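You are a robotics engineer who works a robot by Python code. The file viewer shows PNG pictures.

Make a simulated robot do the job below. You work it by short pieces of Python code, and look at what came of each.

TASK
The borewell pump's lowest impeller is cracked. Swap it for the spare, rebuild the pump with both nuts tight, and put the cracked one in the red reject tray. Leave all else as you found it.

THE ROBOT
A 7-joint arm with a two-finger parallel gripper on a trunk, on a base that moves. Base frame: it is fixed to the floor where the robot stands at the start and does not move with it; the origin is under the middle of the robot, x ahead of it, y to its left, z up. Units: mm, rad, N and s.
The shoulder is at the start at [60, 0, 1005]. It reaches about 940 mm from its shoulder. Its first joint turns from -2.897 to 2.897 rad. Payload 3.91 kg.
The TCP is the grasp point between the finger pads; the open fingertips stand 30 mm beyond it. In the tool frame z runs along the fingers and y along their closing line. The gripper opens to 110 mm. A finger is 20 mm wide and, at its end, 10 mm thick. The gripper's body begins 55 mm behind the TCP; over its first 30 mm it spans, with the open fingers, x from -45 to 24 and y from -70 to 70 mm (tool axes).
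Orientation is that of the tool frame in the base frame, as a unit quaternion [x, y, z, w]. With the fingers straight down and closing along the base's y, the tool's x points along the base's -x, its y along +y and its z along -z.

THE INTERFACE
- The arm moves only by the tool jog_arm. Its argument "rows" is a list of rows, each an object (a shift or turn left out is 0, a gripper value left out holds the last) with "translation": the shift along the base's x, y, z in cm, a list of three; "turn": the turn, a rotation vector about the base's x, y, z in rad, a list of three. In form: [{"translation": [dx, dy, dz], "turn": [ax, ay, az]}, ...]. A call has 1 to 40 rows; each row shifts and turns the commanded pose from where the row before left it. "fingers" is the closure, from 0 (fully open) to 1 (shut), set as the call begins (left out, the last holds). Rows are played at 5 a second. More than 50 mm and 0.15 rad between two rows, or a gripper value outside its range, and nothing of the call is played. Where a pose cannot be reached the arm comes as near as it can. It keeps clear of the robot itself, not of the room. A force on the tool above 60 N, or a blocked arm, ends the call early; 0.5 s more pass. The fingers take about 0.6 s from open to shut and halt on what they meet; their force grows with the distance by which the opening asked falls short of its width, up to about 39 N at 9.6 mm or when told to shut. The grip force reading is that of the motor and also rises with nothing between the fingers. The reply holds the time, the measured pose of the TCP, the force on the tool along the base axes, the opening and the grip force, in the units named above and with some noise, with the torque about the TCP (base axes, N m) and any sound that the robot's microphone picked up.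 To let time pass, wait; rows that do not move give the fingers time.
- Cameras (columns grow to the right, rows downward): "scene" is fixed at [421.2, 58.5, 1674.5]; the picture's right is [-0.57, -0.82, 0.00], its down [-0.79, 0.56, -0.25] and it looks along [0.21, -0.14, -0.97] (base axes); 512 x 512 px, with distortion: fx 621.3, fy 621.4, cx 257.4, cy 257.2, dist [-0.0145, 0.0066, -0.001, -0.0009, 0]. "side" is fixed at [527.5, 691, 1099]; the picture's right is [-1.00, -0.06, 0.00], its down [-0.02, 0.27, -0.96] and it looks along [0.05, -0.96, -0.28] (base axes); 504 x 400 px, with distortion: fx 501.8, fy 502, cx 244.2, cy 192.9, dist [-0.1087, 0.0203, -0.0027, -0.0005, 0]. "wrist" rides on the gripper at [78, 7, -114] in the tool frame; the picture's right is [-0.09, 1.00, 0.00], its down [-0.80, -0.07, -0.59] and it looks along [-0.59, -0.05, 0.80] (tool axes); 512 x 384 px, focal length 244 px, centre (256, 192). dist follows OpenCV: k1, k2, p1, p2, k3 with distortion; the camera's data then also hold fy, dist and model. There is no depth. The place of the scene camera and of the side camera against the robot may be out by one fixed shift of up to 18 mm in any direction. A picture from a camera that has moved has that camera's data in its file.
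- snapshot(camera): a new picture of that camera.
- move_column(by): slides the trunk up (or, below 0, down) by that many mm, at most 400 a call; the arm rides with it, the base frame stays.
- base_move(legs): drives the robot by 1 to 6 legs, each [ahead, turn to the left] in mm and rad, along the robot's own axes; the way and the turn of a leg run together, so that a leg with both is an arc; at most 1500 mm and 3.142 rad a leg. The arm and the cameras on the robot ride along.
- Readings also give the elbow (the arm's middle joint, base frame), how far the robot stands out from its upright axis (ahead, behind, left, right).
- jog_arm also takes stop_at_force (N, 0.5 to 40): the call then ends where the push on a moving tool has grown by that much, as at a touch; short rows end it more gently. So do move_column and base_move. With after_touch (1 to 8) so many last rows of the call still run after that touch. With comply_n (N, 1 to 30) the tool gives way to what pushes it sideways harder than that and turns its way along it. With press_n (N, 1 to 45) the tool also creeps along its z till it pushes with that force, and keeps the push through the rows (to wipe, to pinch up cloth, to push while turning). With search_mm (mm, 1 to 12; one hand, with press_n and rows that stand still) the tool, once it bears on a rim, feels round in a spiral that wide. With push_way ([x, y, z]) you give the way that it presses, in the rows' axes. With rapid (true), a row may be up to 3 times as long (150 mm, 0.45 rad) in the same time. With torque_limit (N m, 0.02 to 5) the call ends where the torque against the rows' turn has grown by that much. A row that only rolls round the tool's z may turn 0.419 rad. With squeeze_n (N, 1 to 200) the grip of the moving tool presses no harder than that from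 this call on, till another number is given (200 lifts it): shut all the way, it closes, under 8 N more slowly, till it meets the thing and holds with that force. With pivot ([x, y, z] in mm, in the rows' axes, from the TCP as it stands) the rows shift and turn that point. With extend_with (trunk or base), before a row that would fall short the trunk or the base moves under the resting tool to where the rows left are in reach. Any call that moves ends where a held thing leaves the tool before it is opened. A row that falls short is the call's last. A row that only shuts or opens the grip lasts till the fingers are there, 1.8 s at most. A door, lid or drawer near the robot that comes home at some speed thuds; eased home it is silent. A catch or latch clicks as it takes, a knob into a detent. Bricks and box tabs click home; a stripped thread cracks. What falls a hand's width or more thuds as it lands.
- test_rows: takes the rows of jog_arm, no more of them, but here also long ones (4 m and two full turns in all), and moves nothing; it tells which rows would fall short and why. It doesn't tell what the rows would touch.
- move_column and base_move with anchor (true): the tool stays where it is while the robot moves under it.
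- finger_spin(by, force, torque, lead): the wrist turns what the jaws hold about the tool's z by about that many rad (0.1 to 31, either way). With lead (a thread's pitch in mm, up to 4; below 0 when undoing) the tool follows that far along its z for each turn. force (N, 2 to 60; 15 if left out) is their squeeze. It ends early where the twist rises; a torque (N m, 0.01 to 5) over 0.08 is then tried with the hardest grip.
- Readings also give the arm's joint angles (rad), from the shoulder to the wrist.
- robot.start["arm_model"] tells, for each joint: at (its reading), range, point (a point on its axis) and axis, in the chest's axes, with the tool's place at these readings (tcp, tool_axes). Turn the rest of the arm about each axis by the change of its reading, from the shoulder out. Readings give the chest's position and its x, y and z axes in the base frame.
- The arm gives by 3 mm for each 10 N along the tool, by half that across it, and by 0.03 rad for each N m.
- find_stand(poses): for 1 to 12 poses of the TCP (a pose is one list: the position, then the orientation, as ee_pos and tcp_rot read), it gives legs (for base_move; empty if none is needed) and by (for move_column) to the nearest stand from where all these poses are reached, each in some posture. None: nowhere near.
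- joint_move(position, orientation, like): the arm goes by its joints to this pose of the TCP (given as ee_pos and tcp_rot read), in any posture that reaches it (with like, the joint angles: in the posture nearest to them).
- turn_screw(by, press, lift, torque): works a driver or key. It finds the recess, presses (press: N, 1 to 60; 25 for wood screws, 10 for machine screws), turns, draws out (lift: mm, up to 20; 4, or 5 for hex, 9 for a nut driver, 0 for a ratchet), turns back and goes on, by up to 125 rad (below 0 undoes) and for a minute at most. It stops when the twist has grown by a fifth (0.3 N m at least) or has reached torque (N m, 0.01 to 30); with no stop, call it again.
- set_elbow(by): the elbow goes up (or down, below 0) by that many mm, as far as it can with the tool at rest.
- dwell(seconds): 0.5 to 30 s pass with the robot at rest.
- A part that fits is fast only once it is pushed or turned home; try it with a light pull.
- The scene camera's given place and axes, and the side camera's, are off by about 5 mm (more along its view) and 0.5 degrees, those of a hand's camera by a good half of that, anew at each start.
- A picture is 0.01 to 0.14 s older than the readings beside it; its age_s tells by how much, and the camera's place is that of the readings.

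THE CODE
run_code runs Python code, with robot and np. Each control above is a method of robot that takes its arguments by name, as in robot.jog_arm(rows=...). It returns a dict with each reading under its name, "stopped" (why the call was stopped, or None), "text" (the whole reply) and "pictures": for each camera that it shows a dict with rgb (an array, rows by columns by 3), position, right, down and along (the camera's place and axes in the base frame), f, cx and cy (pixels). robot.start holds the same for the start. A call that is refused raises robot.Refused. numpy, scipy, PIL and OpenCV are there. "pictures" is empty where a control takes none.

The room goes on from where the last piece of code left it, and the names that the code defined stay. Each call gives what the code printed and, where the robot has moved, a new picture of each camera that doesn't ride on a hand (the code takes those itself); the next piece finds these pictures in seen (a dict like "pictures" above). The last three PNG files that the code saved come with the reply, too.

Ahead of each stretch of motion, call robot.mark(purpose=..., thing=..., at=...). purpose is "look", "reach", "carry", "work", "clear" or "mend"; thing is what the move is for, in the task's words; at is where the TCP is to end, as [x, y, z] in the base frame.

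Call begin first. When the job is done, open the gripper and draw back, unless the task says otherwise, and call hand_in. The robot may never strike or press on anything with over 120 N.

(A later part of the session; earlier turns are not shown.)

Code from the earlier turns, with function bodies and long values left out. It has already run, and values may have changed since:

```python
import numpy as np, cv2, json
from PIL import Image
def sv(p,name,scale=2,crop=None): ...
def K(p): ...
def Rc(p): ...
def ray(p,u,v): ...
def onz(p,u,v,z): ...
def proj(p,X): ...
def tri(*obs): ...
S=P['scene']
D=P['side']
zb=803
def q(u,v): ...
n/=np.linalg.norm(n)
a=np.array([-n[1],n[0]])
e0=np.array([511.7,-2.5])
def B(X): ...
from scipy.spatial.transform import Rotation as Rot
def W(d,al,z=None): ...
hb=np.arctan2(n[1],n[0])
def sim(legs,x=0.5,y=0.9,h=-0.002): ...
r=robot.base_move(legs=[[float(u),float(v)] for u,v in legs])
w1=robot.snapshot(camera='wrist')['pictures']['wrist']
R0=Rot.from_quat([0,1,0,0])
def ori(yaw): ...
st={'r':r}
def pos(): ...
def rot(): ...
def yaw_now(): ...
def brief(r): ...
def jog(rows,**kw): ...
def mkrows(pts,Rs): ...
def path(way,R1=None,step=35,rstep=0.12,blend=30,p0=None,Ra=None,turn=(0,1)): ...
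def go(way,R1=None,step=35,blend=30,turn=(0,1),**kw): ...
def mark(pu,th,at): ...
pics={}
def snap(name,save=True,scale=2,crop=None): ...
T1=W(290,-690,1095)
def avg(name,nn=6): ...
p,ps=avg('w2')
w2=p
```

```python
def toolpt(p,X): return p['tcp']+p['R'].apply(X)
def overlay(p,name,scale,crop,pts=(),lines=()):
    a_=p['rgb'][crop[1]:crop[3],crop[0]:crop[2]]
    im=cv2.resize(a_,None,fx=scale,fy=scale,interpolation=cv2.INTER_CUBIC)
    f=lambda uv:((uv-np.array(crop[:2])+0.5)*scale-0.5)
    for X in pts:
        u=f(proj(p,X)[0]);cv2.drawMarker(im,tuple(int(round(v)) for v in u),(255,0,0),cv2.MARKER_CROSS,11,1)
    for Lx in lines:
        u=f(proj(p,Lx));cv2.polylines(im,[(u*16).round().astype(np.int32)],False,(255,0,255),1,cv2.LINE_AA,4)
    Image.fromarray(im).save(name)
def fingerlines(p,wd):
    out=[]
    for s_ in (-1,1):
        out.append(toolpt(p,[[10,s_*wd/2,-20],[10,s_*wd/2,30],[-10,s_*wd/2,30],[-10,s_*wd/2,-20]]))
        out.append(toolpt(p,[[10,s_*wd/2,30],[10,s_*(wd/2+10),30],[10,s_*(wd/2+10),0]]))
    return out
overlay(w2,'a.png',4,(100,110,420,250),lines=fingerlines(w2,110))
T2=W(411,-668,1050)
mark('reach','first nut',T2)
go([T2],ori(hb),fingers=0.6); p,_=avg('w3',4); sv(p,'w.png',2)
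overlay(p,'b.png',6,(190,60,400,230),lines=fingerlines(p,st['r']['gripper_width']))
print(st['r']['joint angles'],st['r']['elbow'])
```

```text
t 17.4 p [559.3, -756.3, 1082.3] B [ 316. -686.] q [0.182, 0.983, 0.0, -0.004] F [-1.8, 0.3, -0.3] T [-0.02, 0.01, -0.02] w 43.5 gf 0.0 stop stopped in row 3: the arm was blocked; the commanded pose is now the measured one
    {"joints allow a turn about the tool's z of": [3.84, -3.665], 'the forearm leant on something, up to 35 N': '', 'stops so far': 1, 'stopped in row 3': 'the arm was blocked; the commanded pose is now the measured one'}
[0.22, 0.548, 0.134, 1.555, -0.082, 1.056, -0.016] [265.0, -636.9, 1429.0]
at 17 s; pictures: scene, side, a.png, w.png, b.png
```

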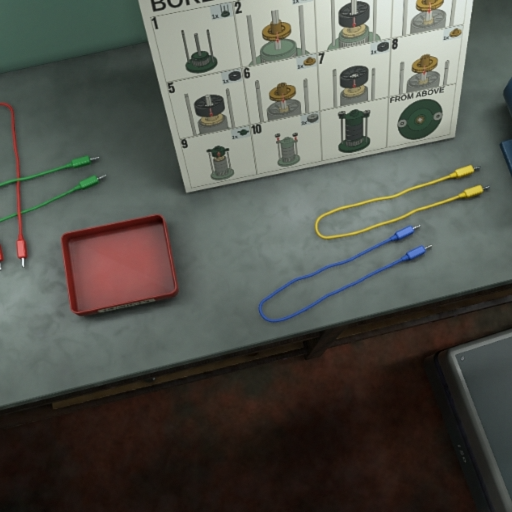

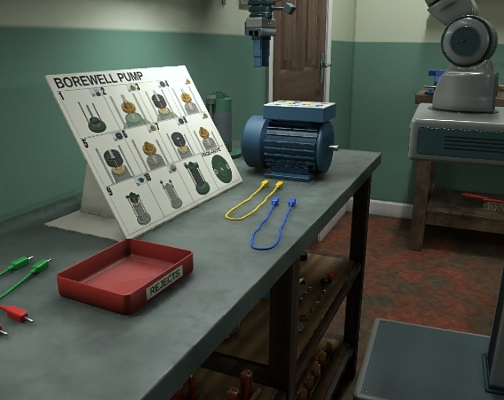

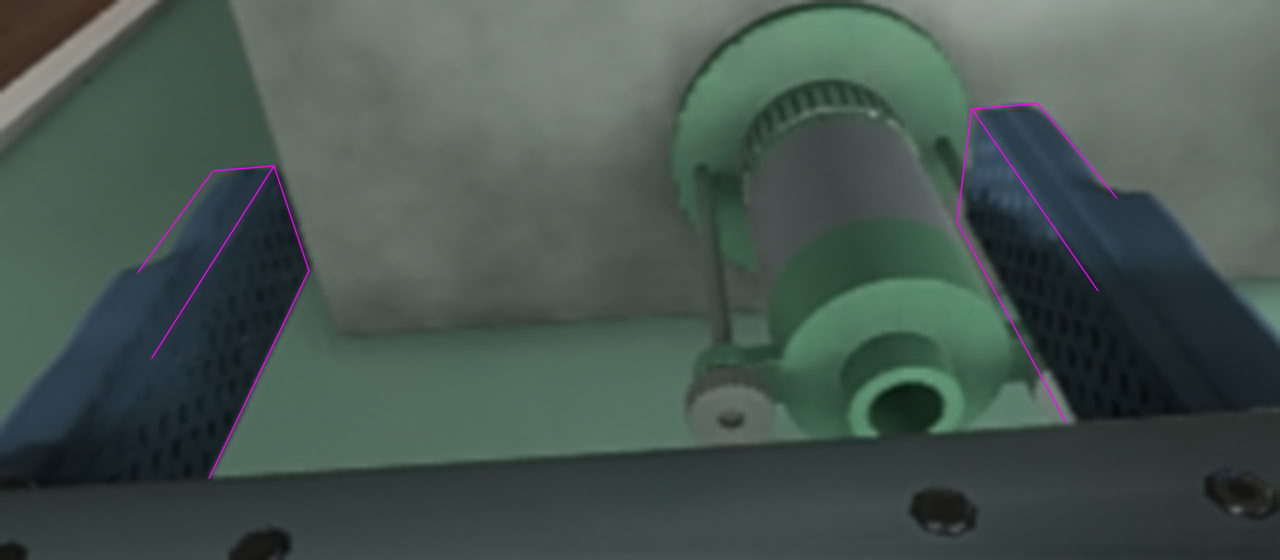

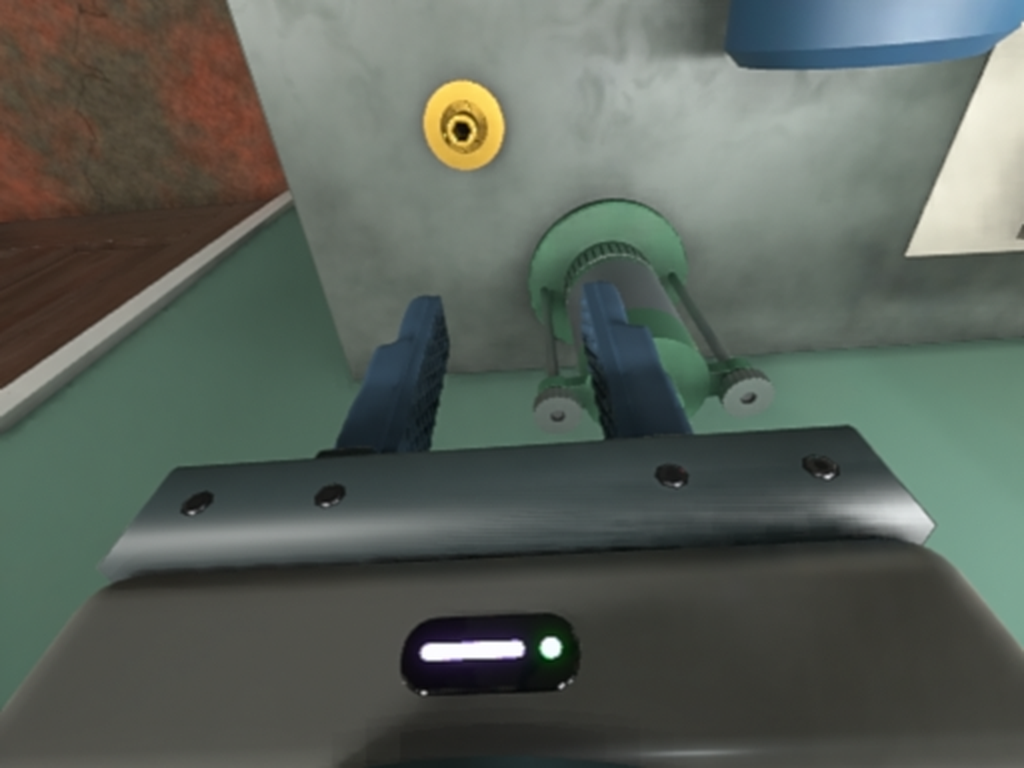

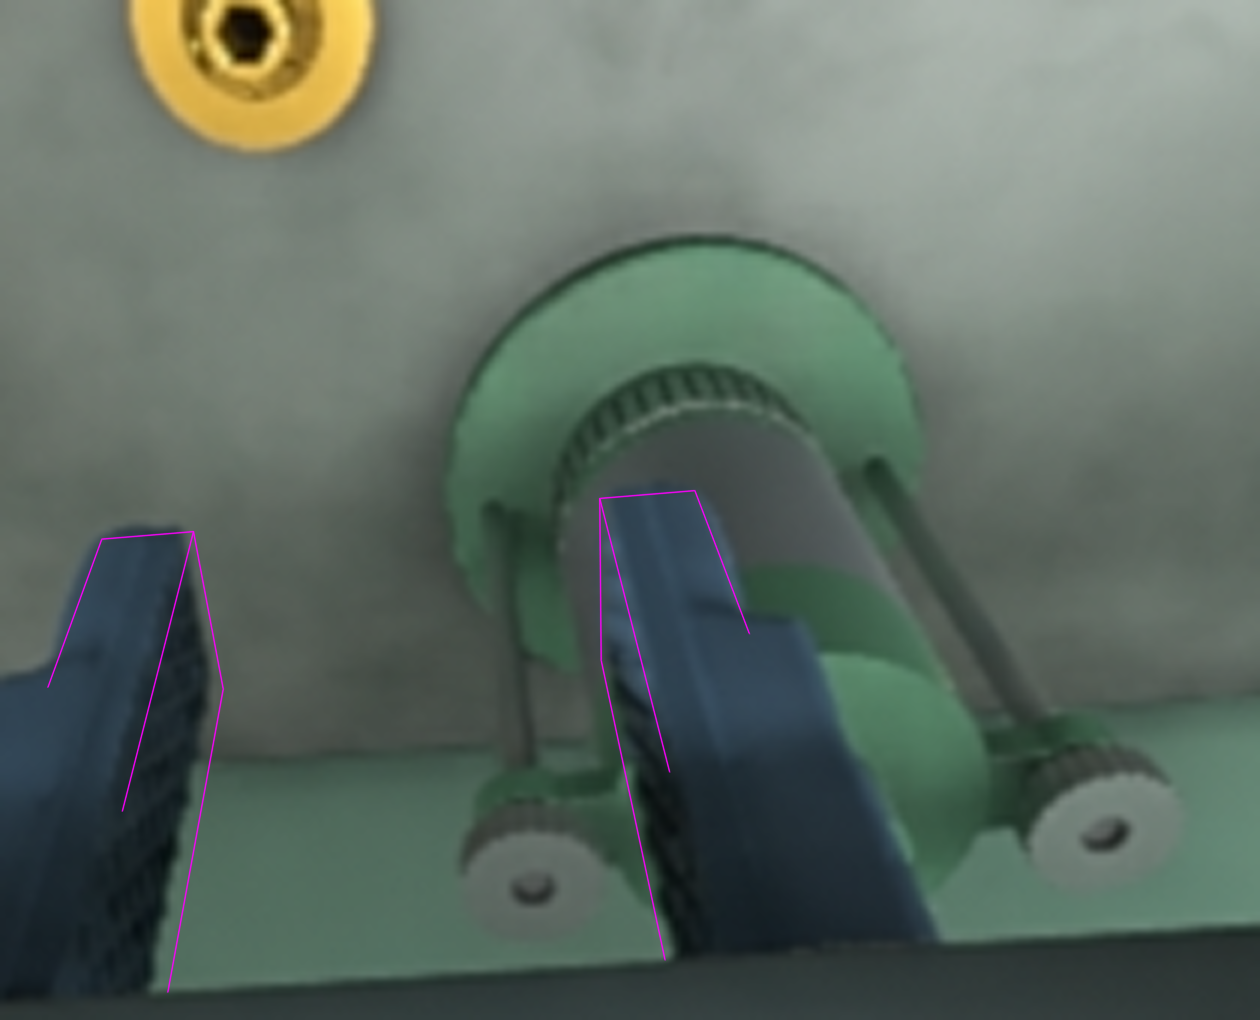

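```python
print(st['r']['text'])
def onwall(p,u,v,d=503):
    o,r_=ray(p,u,v); t=(d-(o[:2]-e0)@n)/(r_[:2]@n); X=o+t*r_; return np.r_[B(X),round(X[2])]
print(onwall(D,213,4),onwall(D,245,8),onwall(D,100,0),onwall(D,150,0),onwall(D,200,0),onwall(D,0,0),onwall(S,0,0),onwall(S,130,0))
im=np.mean([robot.snapshot(camera='side')['pictures']['side']['rgb'].astype(float) for i in range(6)],0).astype(np.uint8)
sv(im,'a.png',6,(120,0,330,110)); sv(im,'b.png',2.5)
am=robot.start['arm_model']
def fk(qs,chest=None):
    chest=chest or st['r']
    Cp=np.array(chest['chest position']);Ca=np.array(chest['chest axes']).T
    Rm=np.eye(3);t=np.zeros(3);pts=[];axs=[]
    for i in range(7):
        ax=np.array(am['axis'][i],float);ax/=np.linalg.norm(ax);pt=np.array(am['point'][i],float)
        pts.append(Rm@pt+t);axs.append(Rm@ax)
        Ri=Rot.from_rotvec(ax*(qs[i]-am['at'][i])).as_matrix()
        t=t+Rm@(pt-Ri@pt);Rm=Rm@Ri
    pts.append(Rm@np.array(am['tcp'])+t)
    return np.array(pts)@Ca.T+Cp, Ca@Rm@np.array(am['tool_axes']).T, np.array(axs)@Ca.T
pts,Rt,_=fk(st['r']['joint angles'])
for X in pts: print(X.round(),B(X))
```

```text
t: 17.4
ee_pos: [559.3, -756.3, 1082.3]
tcp_rot: [0.182, 0.983, 0.0, -0.004]
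ft_force: [-1.8, 0.3, -0.3]
ft_torque: [-0.02, 0.01, -0.02]
gripper_width: 43.5
finger_force: 0.0
joint angles: [0.22, 0.548, 0.134, 1.555, -0.082, 1.056, -0.016]
elbow: [265.0, -636.9, 1429.0]
joints allow a turn about the tool's z of: [3.84, -3.665]
the forearm leant on something, up to 35 N
trunk travel left (down, up): [-570.0, 40.0]
robot x, y, heading: [4.7, -504.6, -0.317]
stands out: [650.0, 255.0, 258.0, 258.0]
chest position: [7.2, -501.8, 1124.2]
chest axes: [[0.9499, -0.3127, 0.0009], [0.3127, 0.9499, -0.0001], [-0.0009, 0.0004, 1.0]]
stops so far: 1
stopped in row 3: the arm was blocked; the commanded pose is now the measured one
[ 503. -754. 1235.] [ 503. -988. 1240.] [ 503. -237. 1205.] [ 503. -424. 1220.] [ 503. -674. 1240.] [ 503.   25. 1187.] [503. 228. 959.] [503.  62. 906.]
[  64. -521.  964.] [-231. -644.]
[  64. -521. 1124.] [-231. -644.]
[ 115. -551. 1222.] [-173. -654.]
[ 264. -634. 1429.] [  -4. -678.]
[ 370. -680. 1406.] [ 112. -683.]
[ 561. -757. 1286.] [ 318. -686.]
[ 560. -757. 1216.] [ 317. -686.]
[ 559. -756. 1081.] [ 315. -686.]
at 17 s; pictures: a.png, b.png
```

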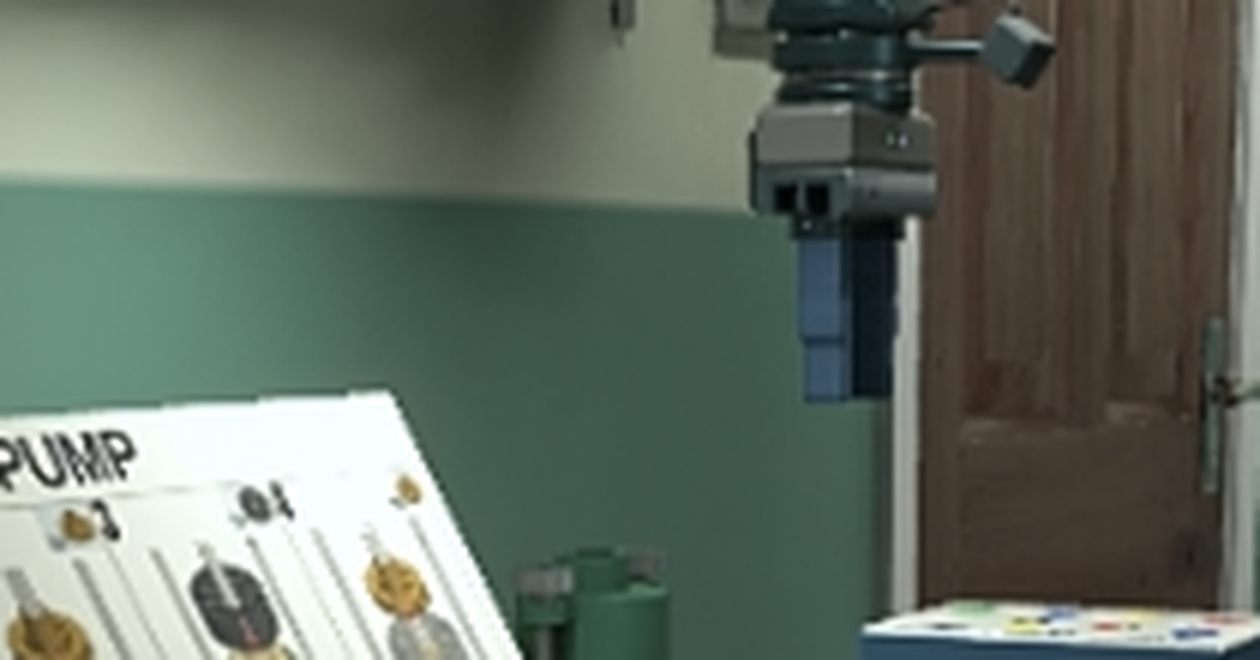

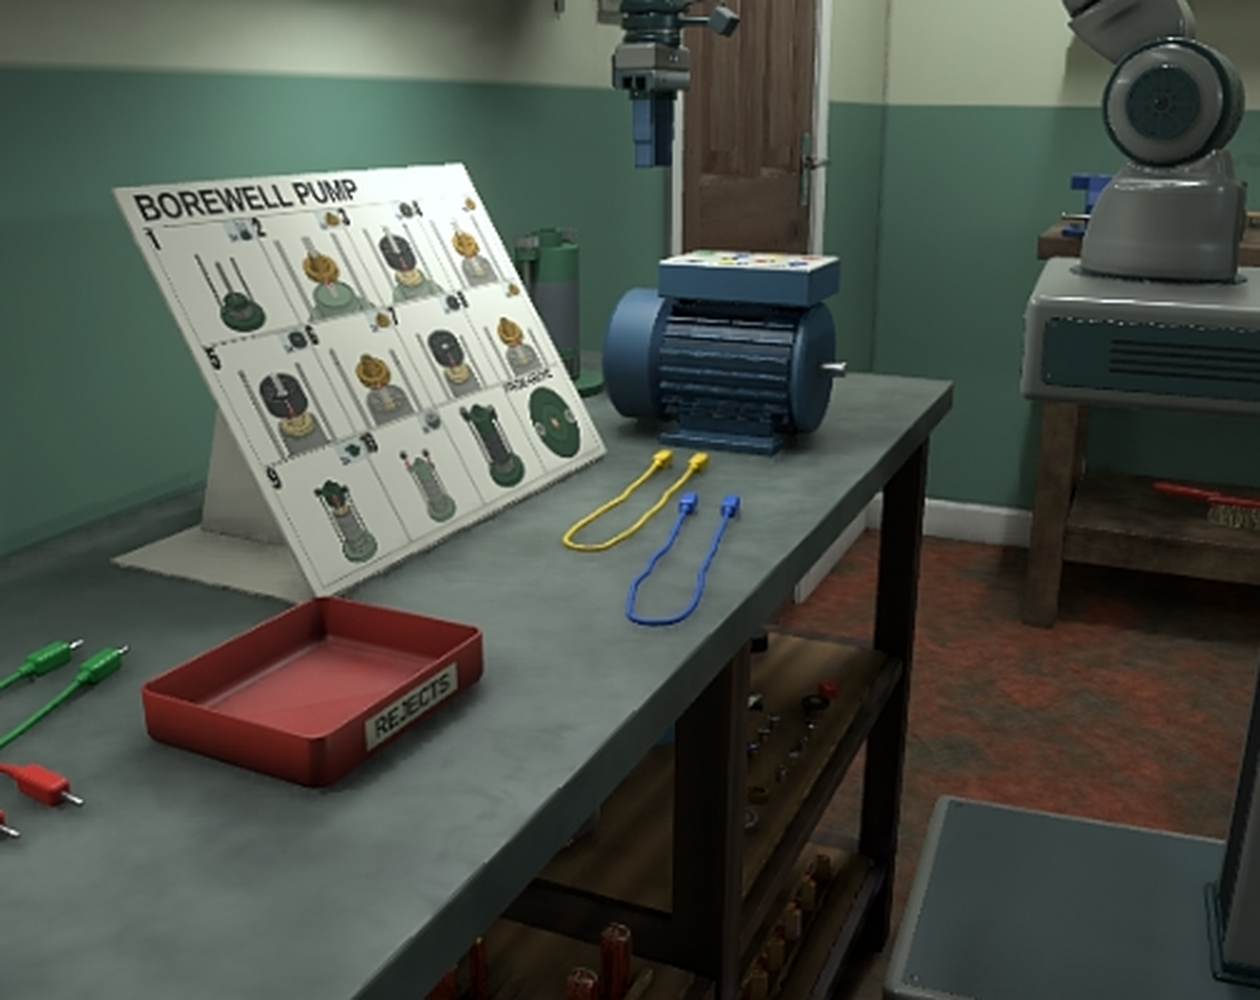

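```python
a3=np.r_[a,0];n3=np.r_[n,0]
def tilt(t,yaw=None): return Rot.from_rotvec(-a3*t)*ori(hb if yaw is None else yaw)
print(tilt(1.57).apply([0,0,1]))
Wp0=pos()-rot().apply([0,0,205]);Wp1=W(20,-690,1195)
N=18;u=np.r_[0,np.cumsum(np.r_[0.5,np.ones(N-2),0.5])];u/=u[-1]
Rs=[rot()]+[tilt(np.radians(112)*np.clip((t-0.05)/0.95,0,1)) for t in u[1:]]
pts=[Wp0+(Wp1-Wp0)*t+R_.apply([0,0,205]) for t,R_ in zip(u,Rs)]
print([(B(X)[0],round(X[2])) for X in pts])
rows=mkrows(pts,Rs)
t_=robot.test_rows(rows=rows)['text'];print(t_)
if 'every row' in t_:
    mark('look','what the forearm touched above the pump',pts[-1])
    jog(rows);print(st['r']['joint angles'],st['r']['elbow'])
    p,_=avg('w4',4);sv(p,'w.png',2.4)
```

```text
[ 9.32958188e-01 -3.59983867e-01 -7.96326711e-04]
[(np.float64(316.0), 1082), (np.float64(309.0), 1080), (np.float64(307.0), 1075), (np.float64(314.0), 1073), (np.float64(321.0), 1074), (np.float64(326.0), 1078), (np.float64(331.0), 1084), (np.float64(333.0), 1093), (np.float64(334.0), 1104), (np.float64(333.0), 1118), (np.float64(329.0), 1133), (np.float64(322.0), 1150), (np.float64(313.0), 1168), (np.float64(301.0), 1187), (np.float64(286.0), 1206), (np.float64(268.0), 1225), (np.float64(247.0), 1244), (np.float64(223.0), 1263), (np.float64(210.0), 1272)]
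would fall short: row 17, 18 (row 17: joint 4 at its end (1 is at the shoulder); short by 16.0 mm and 0.052 rad; the last pose is in reach with the trunk moved by -50.0 mm; with extend_with the robot looks for a place from which the rows are in reach)
at 17 s; pictures: scene, side
```

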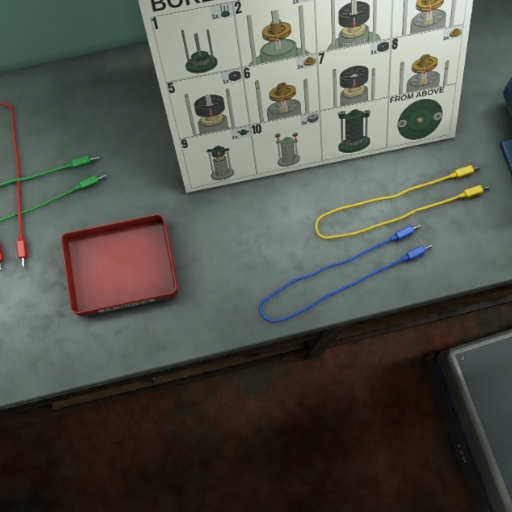

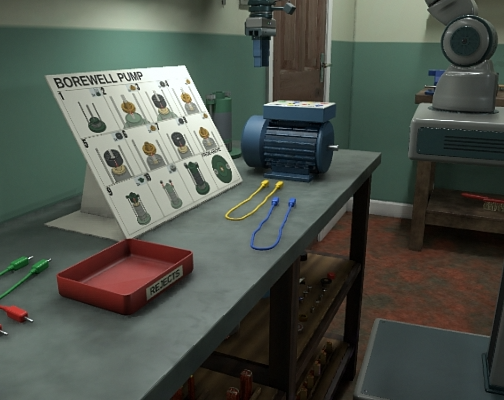

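```python
Wp1=W(40,-690,1150);Tl=Wp1+tilt(np.radians(116)).apply([0,0,205])
mark('mend','forearm clear of the thing above the pump',pos()-[0,0,120])
r=robot.move_column(by=-120);st['r']=r;brief(r)
Wp0=pos()-rot().apply([0,0,205])
N=18;u=np.r_[0,np.cumsum(np.r_[0.5,np.ones(N-2),0.5])];u/=u[-1]
Rs=[rot()]+[tilt(np.radians(116)*np.clip((t-0.08)/0.92,0,1)) for t in u[1:]]
pts=[Wp0+(Wp1-Wp0)*t+R_.apply([0,0,205]) for t,R_ in zip(u,Rs)]
print([(int(B(X+R_.apply([0,0,30]))[0]),round(X[2])) for X,R_ in zip(pts,Rs)])
rows=mkrows(pts,Rs)
t_=robot.test_rows(rows=rows)['text'];print(t_)
if 'every row' in t_:
    mark('look','what the forearm touched above the pump',pts[-1])
    jog(rows);print(st['r']['joint angles'],st['r']['elbow'])
    p,_=avg('w4',4);sv(p,'w.png',2.4)
```

```text
t 19.4 p [560.9, -757.0, 962.5] B [ 318. -686.] q [0.183, 0.983, 0.0, -0.004] F [-0.3, -0.1, 0.1] T [-0.02, -0.01, -0.03] w 43.5 gf 0.1 stop None
    {'the forearm leant on something, up to 13 N': '', 'stops so far': 1}
[(317, 962), (311, 962), (299, 961), (313, 962), (326, 967), (338, 975), (349, 986), (357, 1000), (364, 1016), (367, 1035), (367, 1056), (364, 1079), (358, 1103), (347, 1128), (332, 1154), (314, 1179), (292, 1204), (266, 1228), (251, 1240)]
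every row is in reach
t 23.5 p [471.1, -726.9, 1238.3] B [ 223. -690.] q [0.097, 0.522, -0.154, 0.833] F [-0.4, 0.0, -0.1] T [-0.01, -0.05, -0.01] w 43.5 gf 0.0 stop None
    {"joints allow a turn about the tool's z of": [2.793, -3.142], 'stops so far': 1}
[0.742, -0.079, 0.506, 2.484, -0.155, -1.311, 0.157] [83.4, -514.4, 1388.8]
at 24 s; pictures: scene, side, w.png
```

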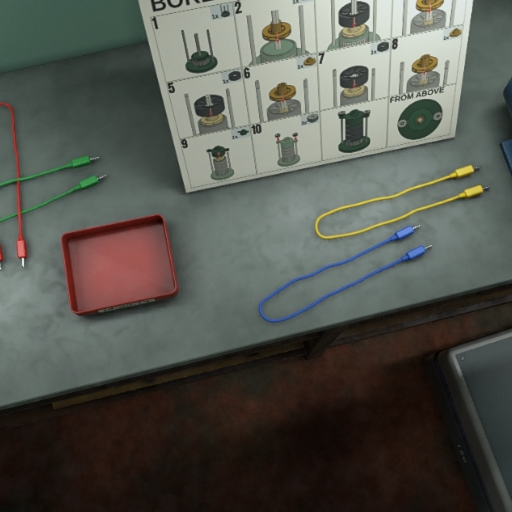

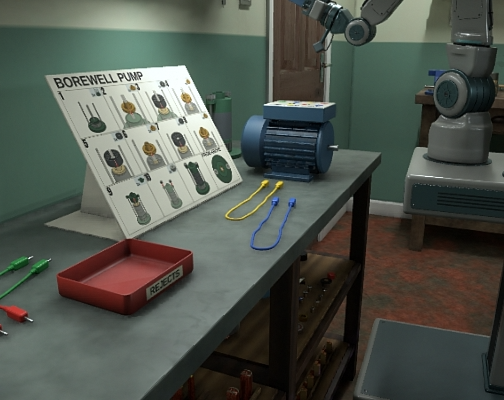

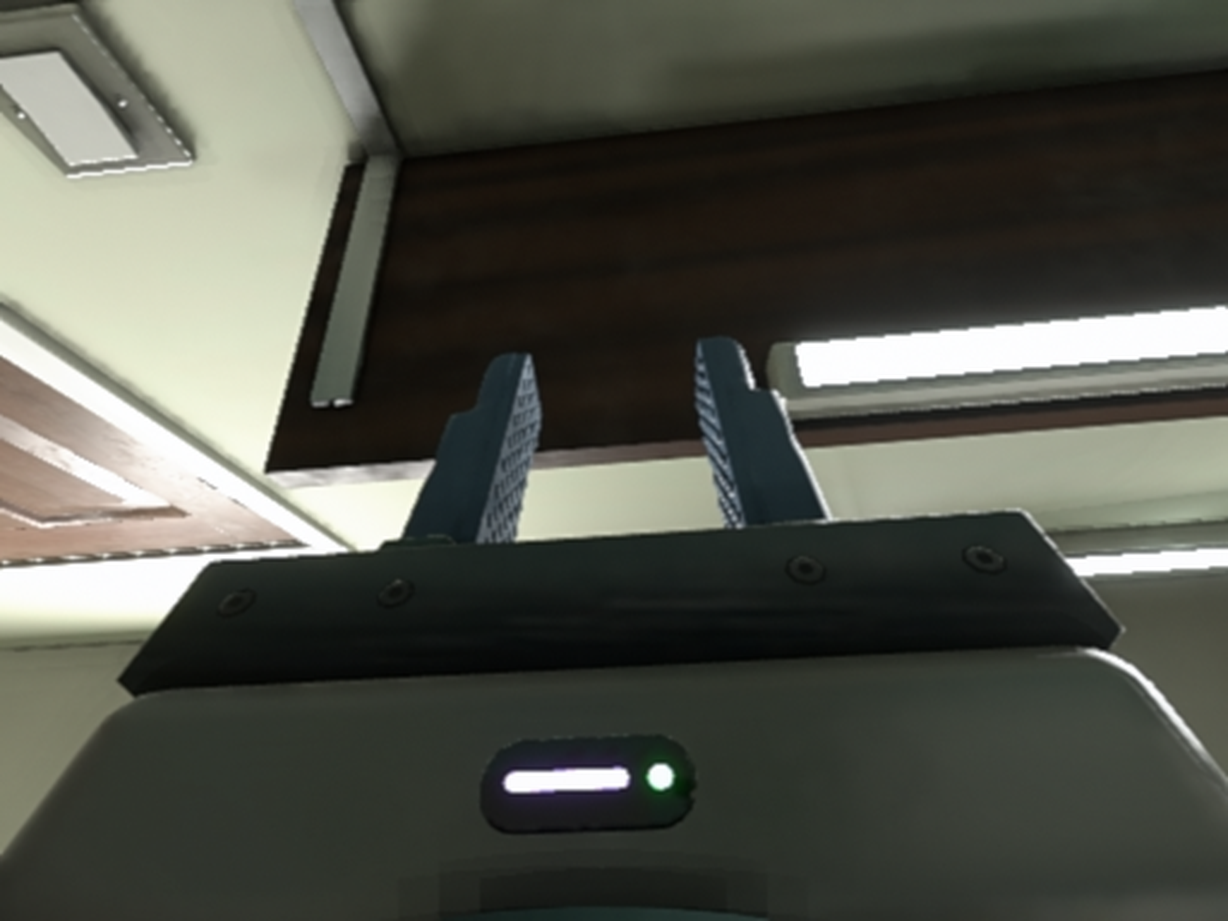

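```python
p=pics['w4'];k=lambda u,v:(u/2.4,v/2.4)
for uv in [(405,158),(800,113),(1200,72),(345,166),(330,50),(375,150),(190,162)]: print(uv,onwall(p,*k(*uv)))
zs=onwall(p,*k(800,113))[2]
for uv in [(265,472),(600,449),(1200,401),(332,405)]: print(uv,B(onz(p,*k(*uv),zs)))
for dz in (0,15,30):
    print(dz,[B(onz(p,*k(*uv),zs-dz)) for uv in [(772,347),(785,418),(1200,310),(1200,385)]])
```

```text
(405, 158) [ 503. -822. 1346.]
(800, 113) [ 503. -576. 1343.]
(1200, 72) [ 503. -345. 1343.]
(345, 166) [ 503. -862. 1348.]
(330, 50) [ 503. -837. 1281.]
(375, 150) [ 503. -838. 1339.]
(190, 162) [ 503. -956. 1335.]
(265, 472) [ 281. -857.]
(600, 449) [ 280. -703.]
(1200, 401) [ 283. -450.]
(332, 405) [ 315. -832.]
0 [array([ 329., -620.]), array([ 289., -621.]), array([ 330., -428.]), array([ 290., -447.])]
15 [array([ 317., -625.]), array([ 280., -625.]), array([ 318., -445.]), array([ 281., -462.])]
30 [array([ 306., -629.]), array([ 271., -629.]), array([ 307., -462.]), array([ 272., -478.])]
at 24 s; pictures: none, as the robot has not moved
```

```python
T2=W(411,-669,1045)
Wp0=pos()-rot().apply([0,0,205]);Wp1=T2+[0,0,205]
N=21;u=np.r_[0,np.cumsum(np.r_[0.5,np.ones(N-3),0.7,0.35])];u/=u[-1]
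Rs=[rot()]+[tilt(np.radians(116)*(1-np.clip(t/0.78,0,1))) for t in u[1:]]
sm=lambda t:t*t*(3-2*t)
pts=[]
for t,R_ in zip(u,Rs):
    Wp=Wp0+(Wp1-Wp0)*sm(np.clip((t-0.2)/0.8,0,1));Wp[2]=Wp0[2]+(Wp1[2]-Wp0[2])*sm(np.clip(t/0.7,0,1))
    pts.append(Wp+R_.apply([0,0,205]))
print([(int(B(X+R_.apply([0,0,30]))[0]),round((X+R_.apply([0,0,30]))[2])) for X,R_ in zip(pts,Rs)])
rows=mkrows(pts,Rs)
print(max(np.linalg.norm(r_['translation']) for r_ in rows),max(np.linalg.norm(r_['turn']) for r_ in rows))
t_=robot.test_rows(rows=rows)['text'];print(t_)
if 'every row' in t_:
    mark('reach','first nut',pts[-1])
    jog(rows);print(st['r']['joint angles'],st['r']['elbow'])
    p,_=avg('w5',4);sv(p,'w.png',2);sv(p,'a.png',6,(200,60,410,230))
```

```text
[(250, 1251), (256, 1238), (266, 1212), (272, 1186), (273, 1163), (273, 1141), (275, 1121), (281, 1102), (290, 1086), (299, 1071), (310, 1058), (320, 1046), (329, 1037), (336, 1028), (341, 1021), (343, 1016), (349, 1015), (374, 1015), (393, 1015), (406, 1015), (410, 1015), (411, 1015)]
2.507470564100994 0.13276817708134483
every row is in reach
t 30.5 p [654.6, -774.6, 1046.4] B [ 411. -669.] q [0.183, 0.983, 0.0, 0.001] F [-0.7, 0.5, 0.2] T [0.03, -0.01, 0.0] w 43.5 gf 0.0 stop None
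    {"joints allow a turn about the tool's z of": [2.793, -3.316], 'stops so far': 1}
[-2.635, -0.965, -2.037, 0.915, -0.826, 1.625, 0.33] [306.4, -733.5, 1207.6]
at 31 s; pictures: scene, side, w.png, a.png
```

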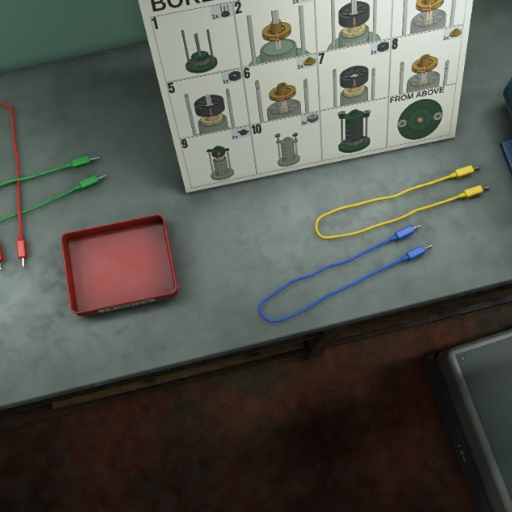

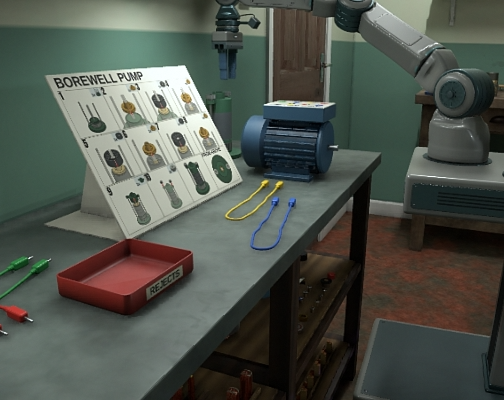

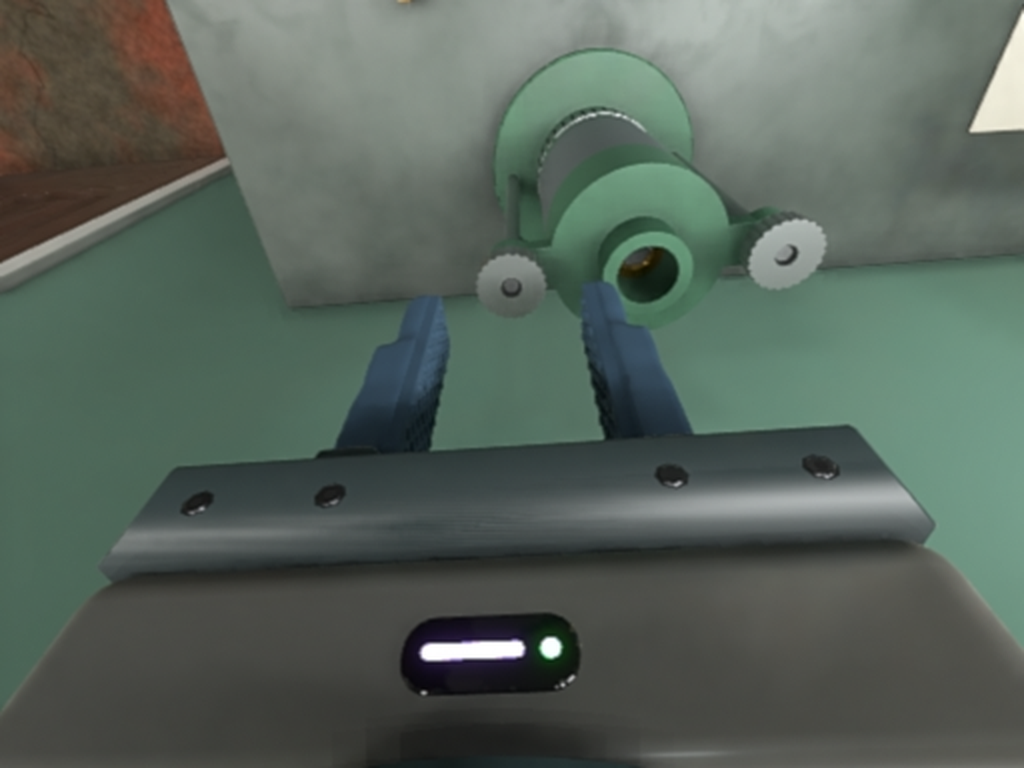

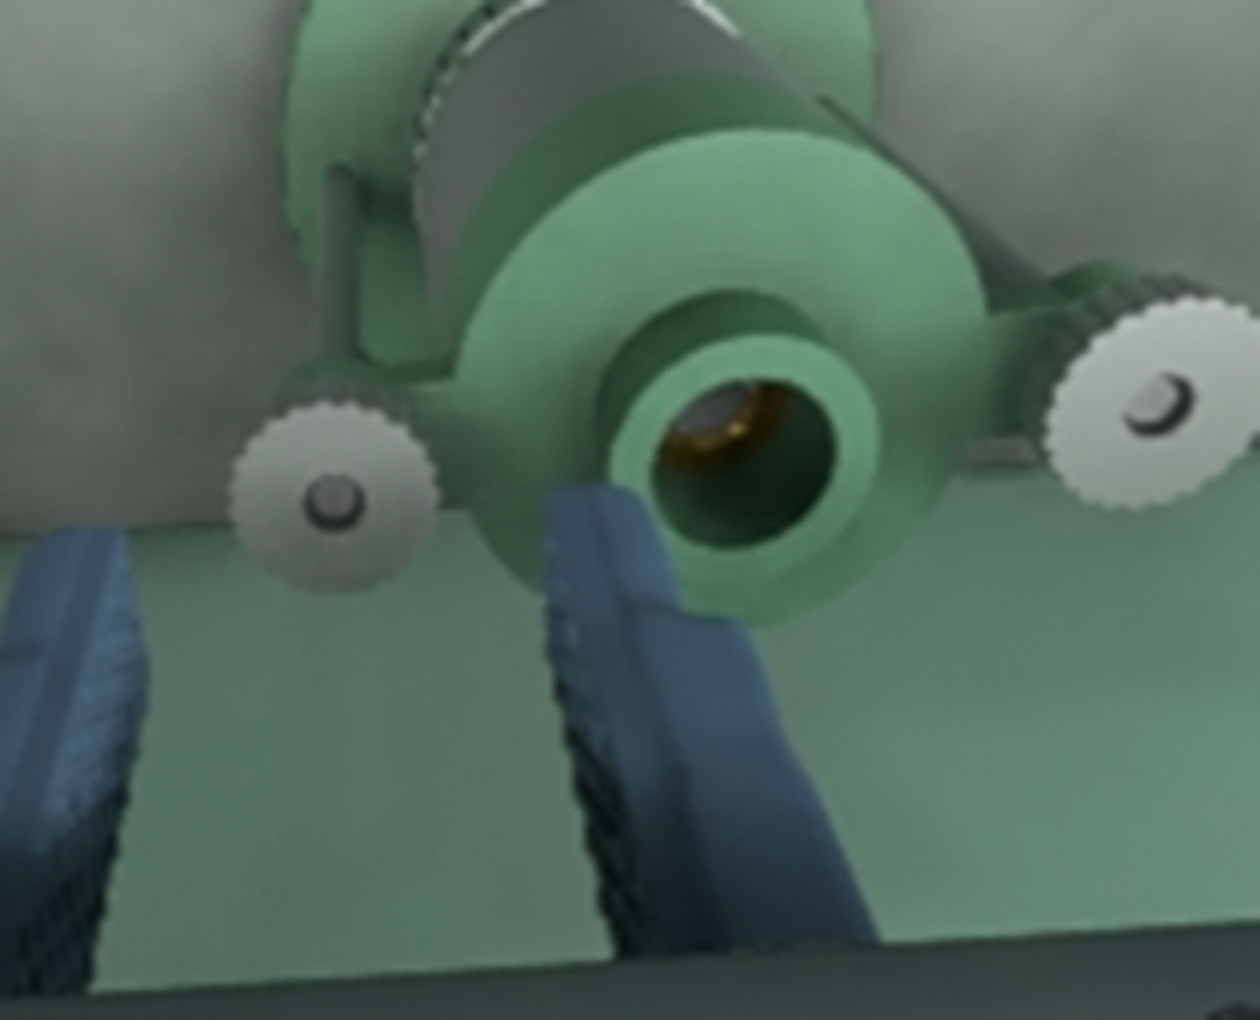

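```python
from scipy.optimize import least_squares
from scipy.ndimage import map_coordinates, gaussian_filter
def circ(c,rad,t0=0,t1=2*np.pi,N=60):
    t=np.linspace(t0,t1,N); return np.c_[c[0]+rad*np.cos(t),c[1]+rad*np.sin(t),np.full(N,c[2])]
def edges(p,c,rad,t0=0,t1=2*np.pi,N=48,rng=2.5,thr=3):
    # angles are measured from the bench normal (0 = toward the wall, pi = toward the robot)
    t=np.linspace(t0,t1,N)+hb
    X=np.c_[c[0]+rad*np.cos(t),c[1]+rad*np.sin(t),np.full(N,c[2])]
    Xb=np.c_[c[0]+rad*np.cos(t+.01),c[1]+rad*np.sin(t+.01),np.full(N,c[2])]
    u=proj(p,X);tg=proj(p,Xb)-u;tg/=np.linalg.norm(tg,axis=1)[:,None];nr=np.c_[tg[:,1],-tg[:,0]]
    im=gaussian_filter(p['rgb'].astype(float),(0.5,0.5,0));s=np.arange(-rng-0.5,rng+0.51,0.1);out=[]
    for i in range(N):
        xy=u[i]+s[:,None]*nr[i]
        if xy.min()<1 or xy[:,0].max()>510 or xy[:,1].max()>382: continue
        pr=np.array([map_coordinates(im[:,:,ch],[xy[:,1],xy[:,0]],order=3,prefilter=False) for ch in range(3)]).T
        g=np.linalg.norm(pr[10:]-pr[:-10],axis=1);j=g.argmax()
        if g[j]>thr and 0<j<len(g)-1: out.append(xy[j+5])
    return np.array(out).reshape(-1,2)
def onzs(p,uv,z):
    d=np.c_[(uv[:,0]-p['cx'])/p['f'],(uv[:,1]-p['cy'])/p['f'],np.ones(len(uv))]@Rc(p).T
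    o=np.array(p['position']);tt=(z-o[2])/d[:,2];return o+d*tt[:,None],tt/p['f']
def fitc(views,c,rad,fixz=False,fixr=False,it=3,rng=2.5,pr=True):
    c=np.array(c,float)
    for k_ in range(it):
        E=[(v[0],edges(v[0],c,rad,*v[1:],rng=rng if k_==0 else 1.5)) for v in views]
        def res(x):
            z=c[2] if fixz else x[2];rr=rad if fixr else x[3];o=[]
            for p_,uv in E:
                X,sc=onzs(p_,uv,z);o.append((np.linalg.norm(X[:,:2]-x[:2],axis=1)-rr)/sc)
            return np.concatenate(o)
        s_=least_squares(res,np.r_[c,rad],loss='cauchy',f_scale=0.3)
        c=np.array([s_.x[0],s_.x[1],c[2] if fixz else s_.x[2]]);rad=rad if fixr else s_.x[3]
    if pr: print('c',c.round(2),'B',(np.array([(c[:2]-e0)@n,(c[:2]-e0)@a])).round(1),'r',round(rad,2),'n',[len(e[1]) for e in E],'med',np.median(np.abs(s_.fun)).round(2))
    return c,rad
w2,w3,w5=pics['w2'],pics['w3'],pics['w5']
c5=lambda X,Y:(200+(X+.5)/6-.5,60+(Y+.5)/6-.5);c3=lambda X,Y:(190+(X+.5)/6-.5,60+(Y+.5)/6-.5);c2=lambda X,Y:(255+(X+.5)/8-.5,100+(Y+.5)/8-.5)
nR=tri((w5,*c5(334,502)),(w3,*c3(532,888)),(w2,*c2(222,918)));print(nR)
nL=tri((w5,*c5(1160,404)),(w3,*c3(1104,834)));print(nL)
bo=tri((w5,*c5(745,462)),(w2,*c2(572,898)));print(bo)
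NR,rn=fitc([(w5,),(w3,),(w2,1.2,5.0)],nR[0],13.0)
NL,rn2=fitc([(w5,),(w3,)],nL[0],13.0)
BO,rb=fitc([(w5,),(w2,1.2,5.0)],bo[0],11)
BO2,rb2=fitc([(w5,),(w2,1.2,5.0)],bo[0],16)
CT,rc_=fitc([(w5,1.7,4.5),(w2,1.7,4.5),(w3,1.7,3)],[BO[0],BO[1],972],35)
BS,rs_=fitc([(w5,1.7,4.5),(w2,1.7,4.5),(w3,1.7,4.5)],[BO[0],BO[1],812],65)
overlay(w5,'a.png',6,(220,10,430,180),lines=[circ(NR,rn),circ(NL,rn2),circ(BO,rb),circ(BO2,rb2),circ(CT,rc_),circ(BS,rs_)])
for T in [W(411,-669,1005),W(411,-564,1005),W(411,-564,1045),W(411,-617,1060),W(411,-617,880),W(100,-700,835),W(100,-820,835)]:
    print(B(T),T[2],robot.test_rows(rows=path([T],step=45))['text'])
```

```text
(array([ 661.3, -777.9,  979.5]), [0.3, 0.6, 0.3])
(array([ 694. , -677.7,  982. ]), [0.7, 0.7])
(array([ 678.4, -727. ,  982.5]), [0.4, 0.4])
c [ 661.19 -777.67  979.96] B [ 418.5 -669.4] r 13.9 n [48, 41, 43] med 0.12
c [ 696.79 -676.04  978.84] B [ 415.1 -561.8] r 14.12 n [48, 41] med 0.28
c [ 678.31 -727.25  983.69] B [ 416.3 -616.2] r 11.76 n [48, 48] med 0.11
c [ 678.57 -727.27  982.96] B [ 416.6 -616.1] r 17.19 n [41, 48] med 0.23
c [ 675.26 -724.83  967.38] B [ 412.6 -615. ] r 33.25 n [27, 31, 44] med 0.18
c [ 679.34 -726.62  808.31] B [ 417.1 -615.2] r 65.31 n [48, 44, 47] med 0.18
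[ 411. -669.] 1005.0 every row is in reach
[ 411. -564.] 1005.0 every row is in reach
[ 411. -564.] 1045.0 every row is in reach
[ 411. -617.] 1060.0 every row is in reach
[ 411. -617.] 880.0 every row is in reach
[ 100. -700.] 835.0 every row is in reach
[ 100. -820.] 835.0 every row is in reach
at 31 s; pictures: scene, side, a.png
```

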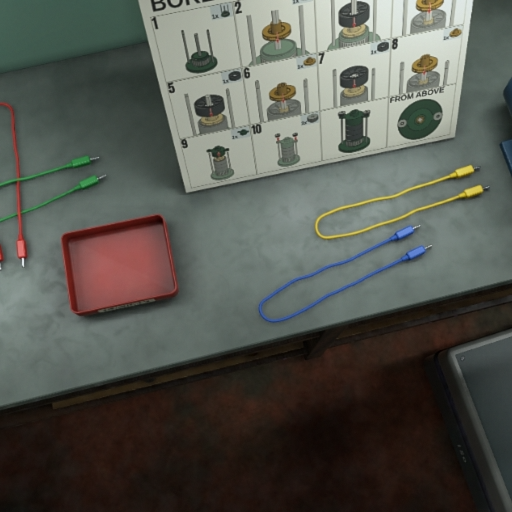

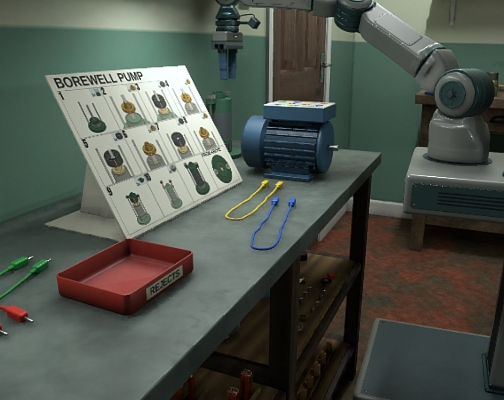

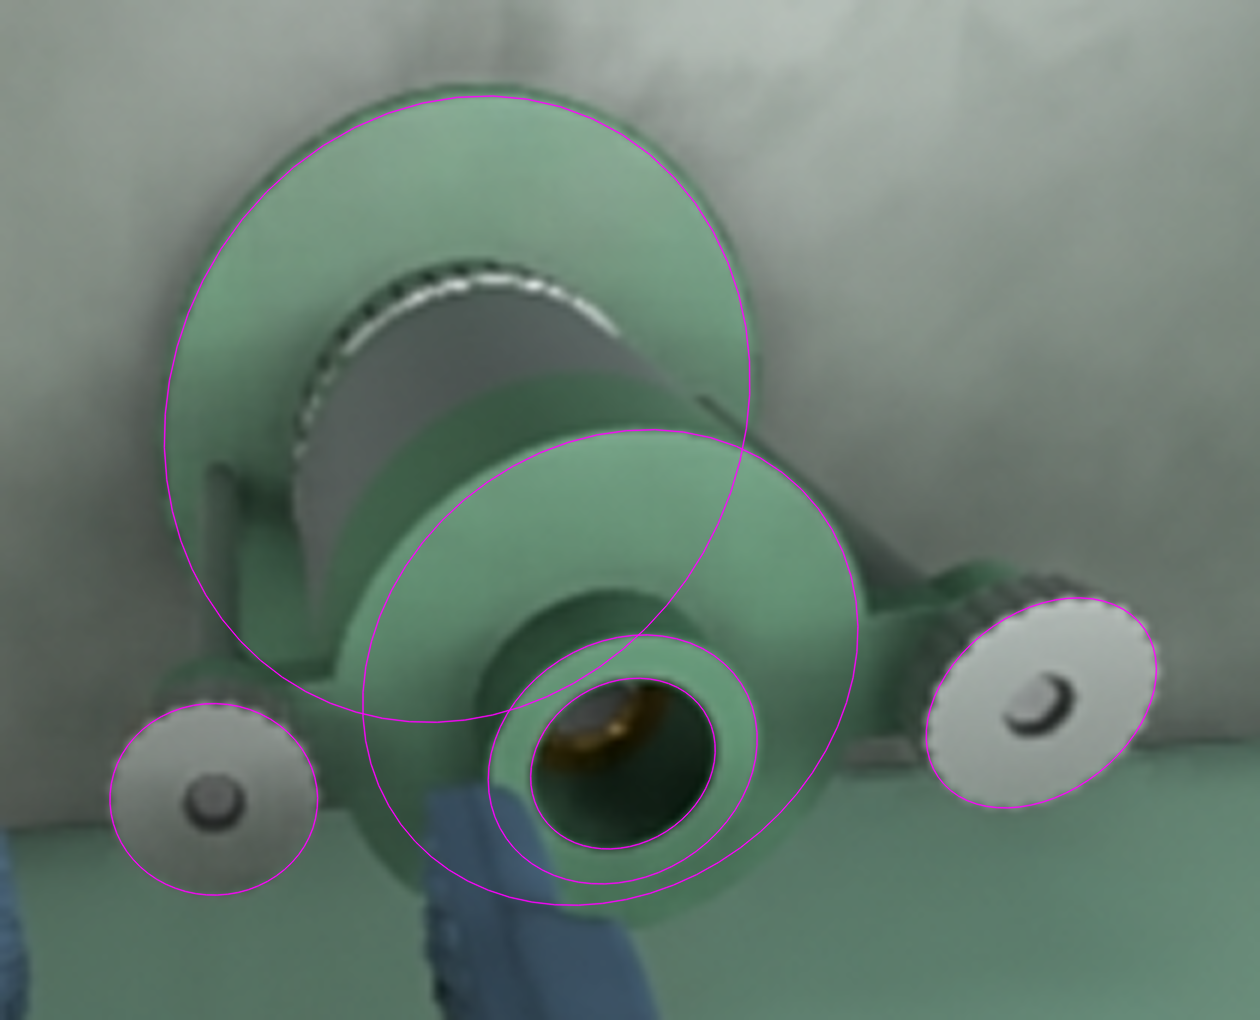

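```python
for k_ in ['w2','w3','w4','w5']:
    p=pics[k_];print(k_,p['R'].inv().apply(p['position']-p['tcp']).round(2),p['R'].inv().apply(p['along']).round(4),p['R'].inv().apply(p['right']).round(4))
PC=np.array([678.7,-727.0])
CT,rc_=fitc([(w5,1.9,4.4),(w2,1.9,4.4)],[PC[0],PC[1],968],36,fixr=True)
L=[circ([*NR[:2],z],14) for z in (980,968)]+[circ([*NL[:2],z],14) for z in (979,967)]+[circ([*PC,z],36) for z in (968,938,860)]+[circ([*PC,z],17.2) for z in (968,983)]
overlay(w3,'a.png',8,(250,110,400,230),lines=L)
overlay(w2,'b.png',8,(255,100,385,230),lines=L)
```

```text
w2 [  76.18    7.44 -111.43] [-0.5901 -0.0524  0.8056] [-8.820e-02  9.961e-01  4.000e-04]
w3 [  78.15    6.63 -113.6 ] [-0.5897 -0.0534  0.806 ] [-8.900e-02  9.961e-01  8.000e-04]
w4 [  79.      7.11 -113.57] [-0.5916 -0.0544  0.8044] [-0.0875  0.9962  0.0031]
w5 [  77.75    7.69 -114.65] [-0.5921 -0.0525  0.8042] [-8.870e-02  9.961e-01 -3.000e-04]
c [ 677.47 -727.15  965.71] B [ 415.5 -616.4] r 36 n [48, 47] med 0.2
at 31 s; pictures: a.png, b.png
```

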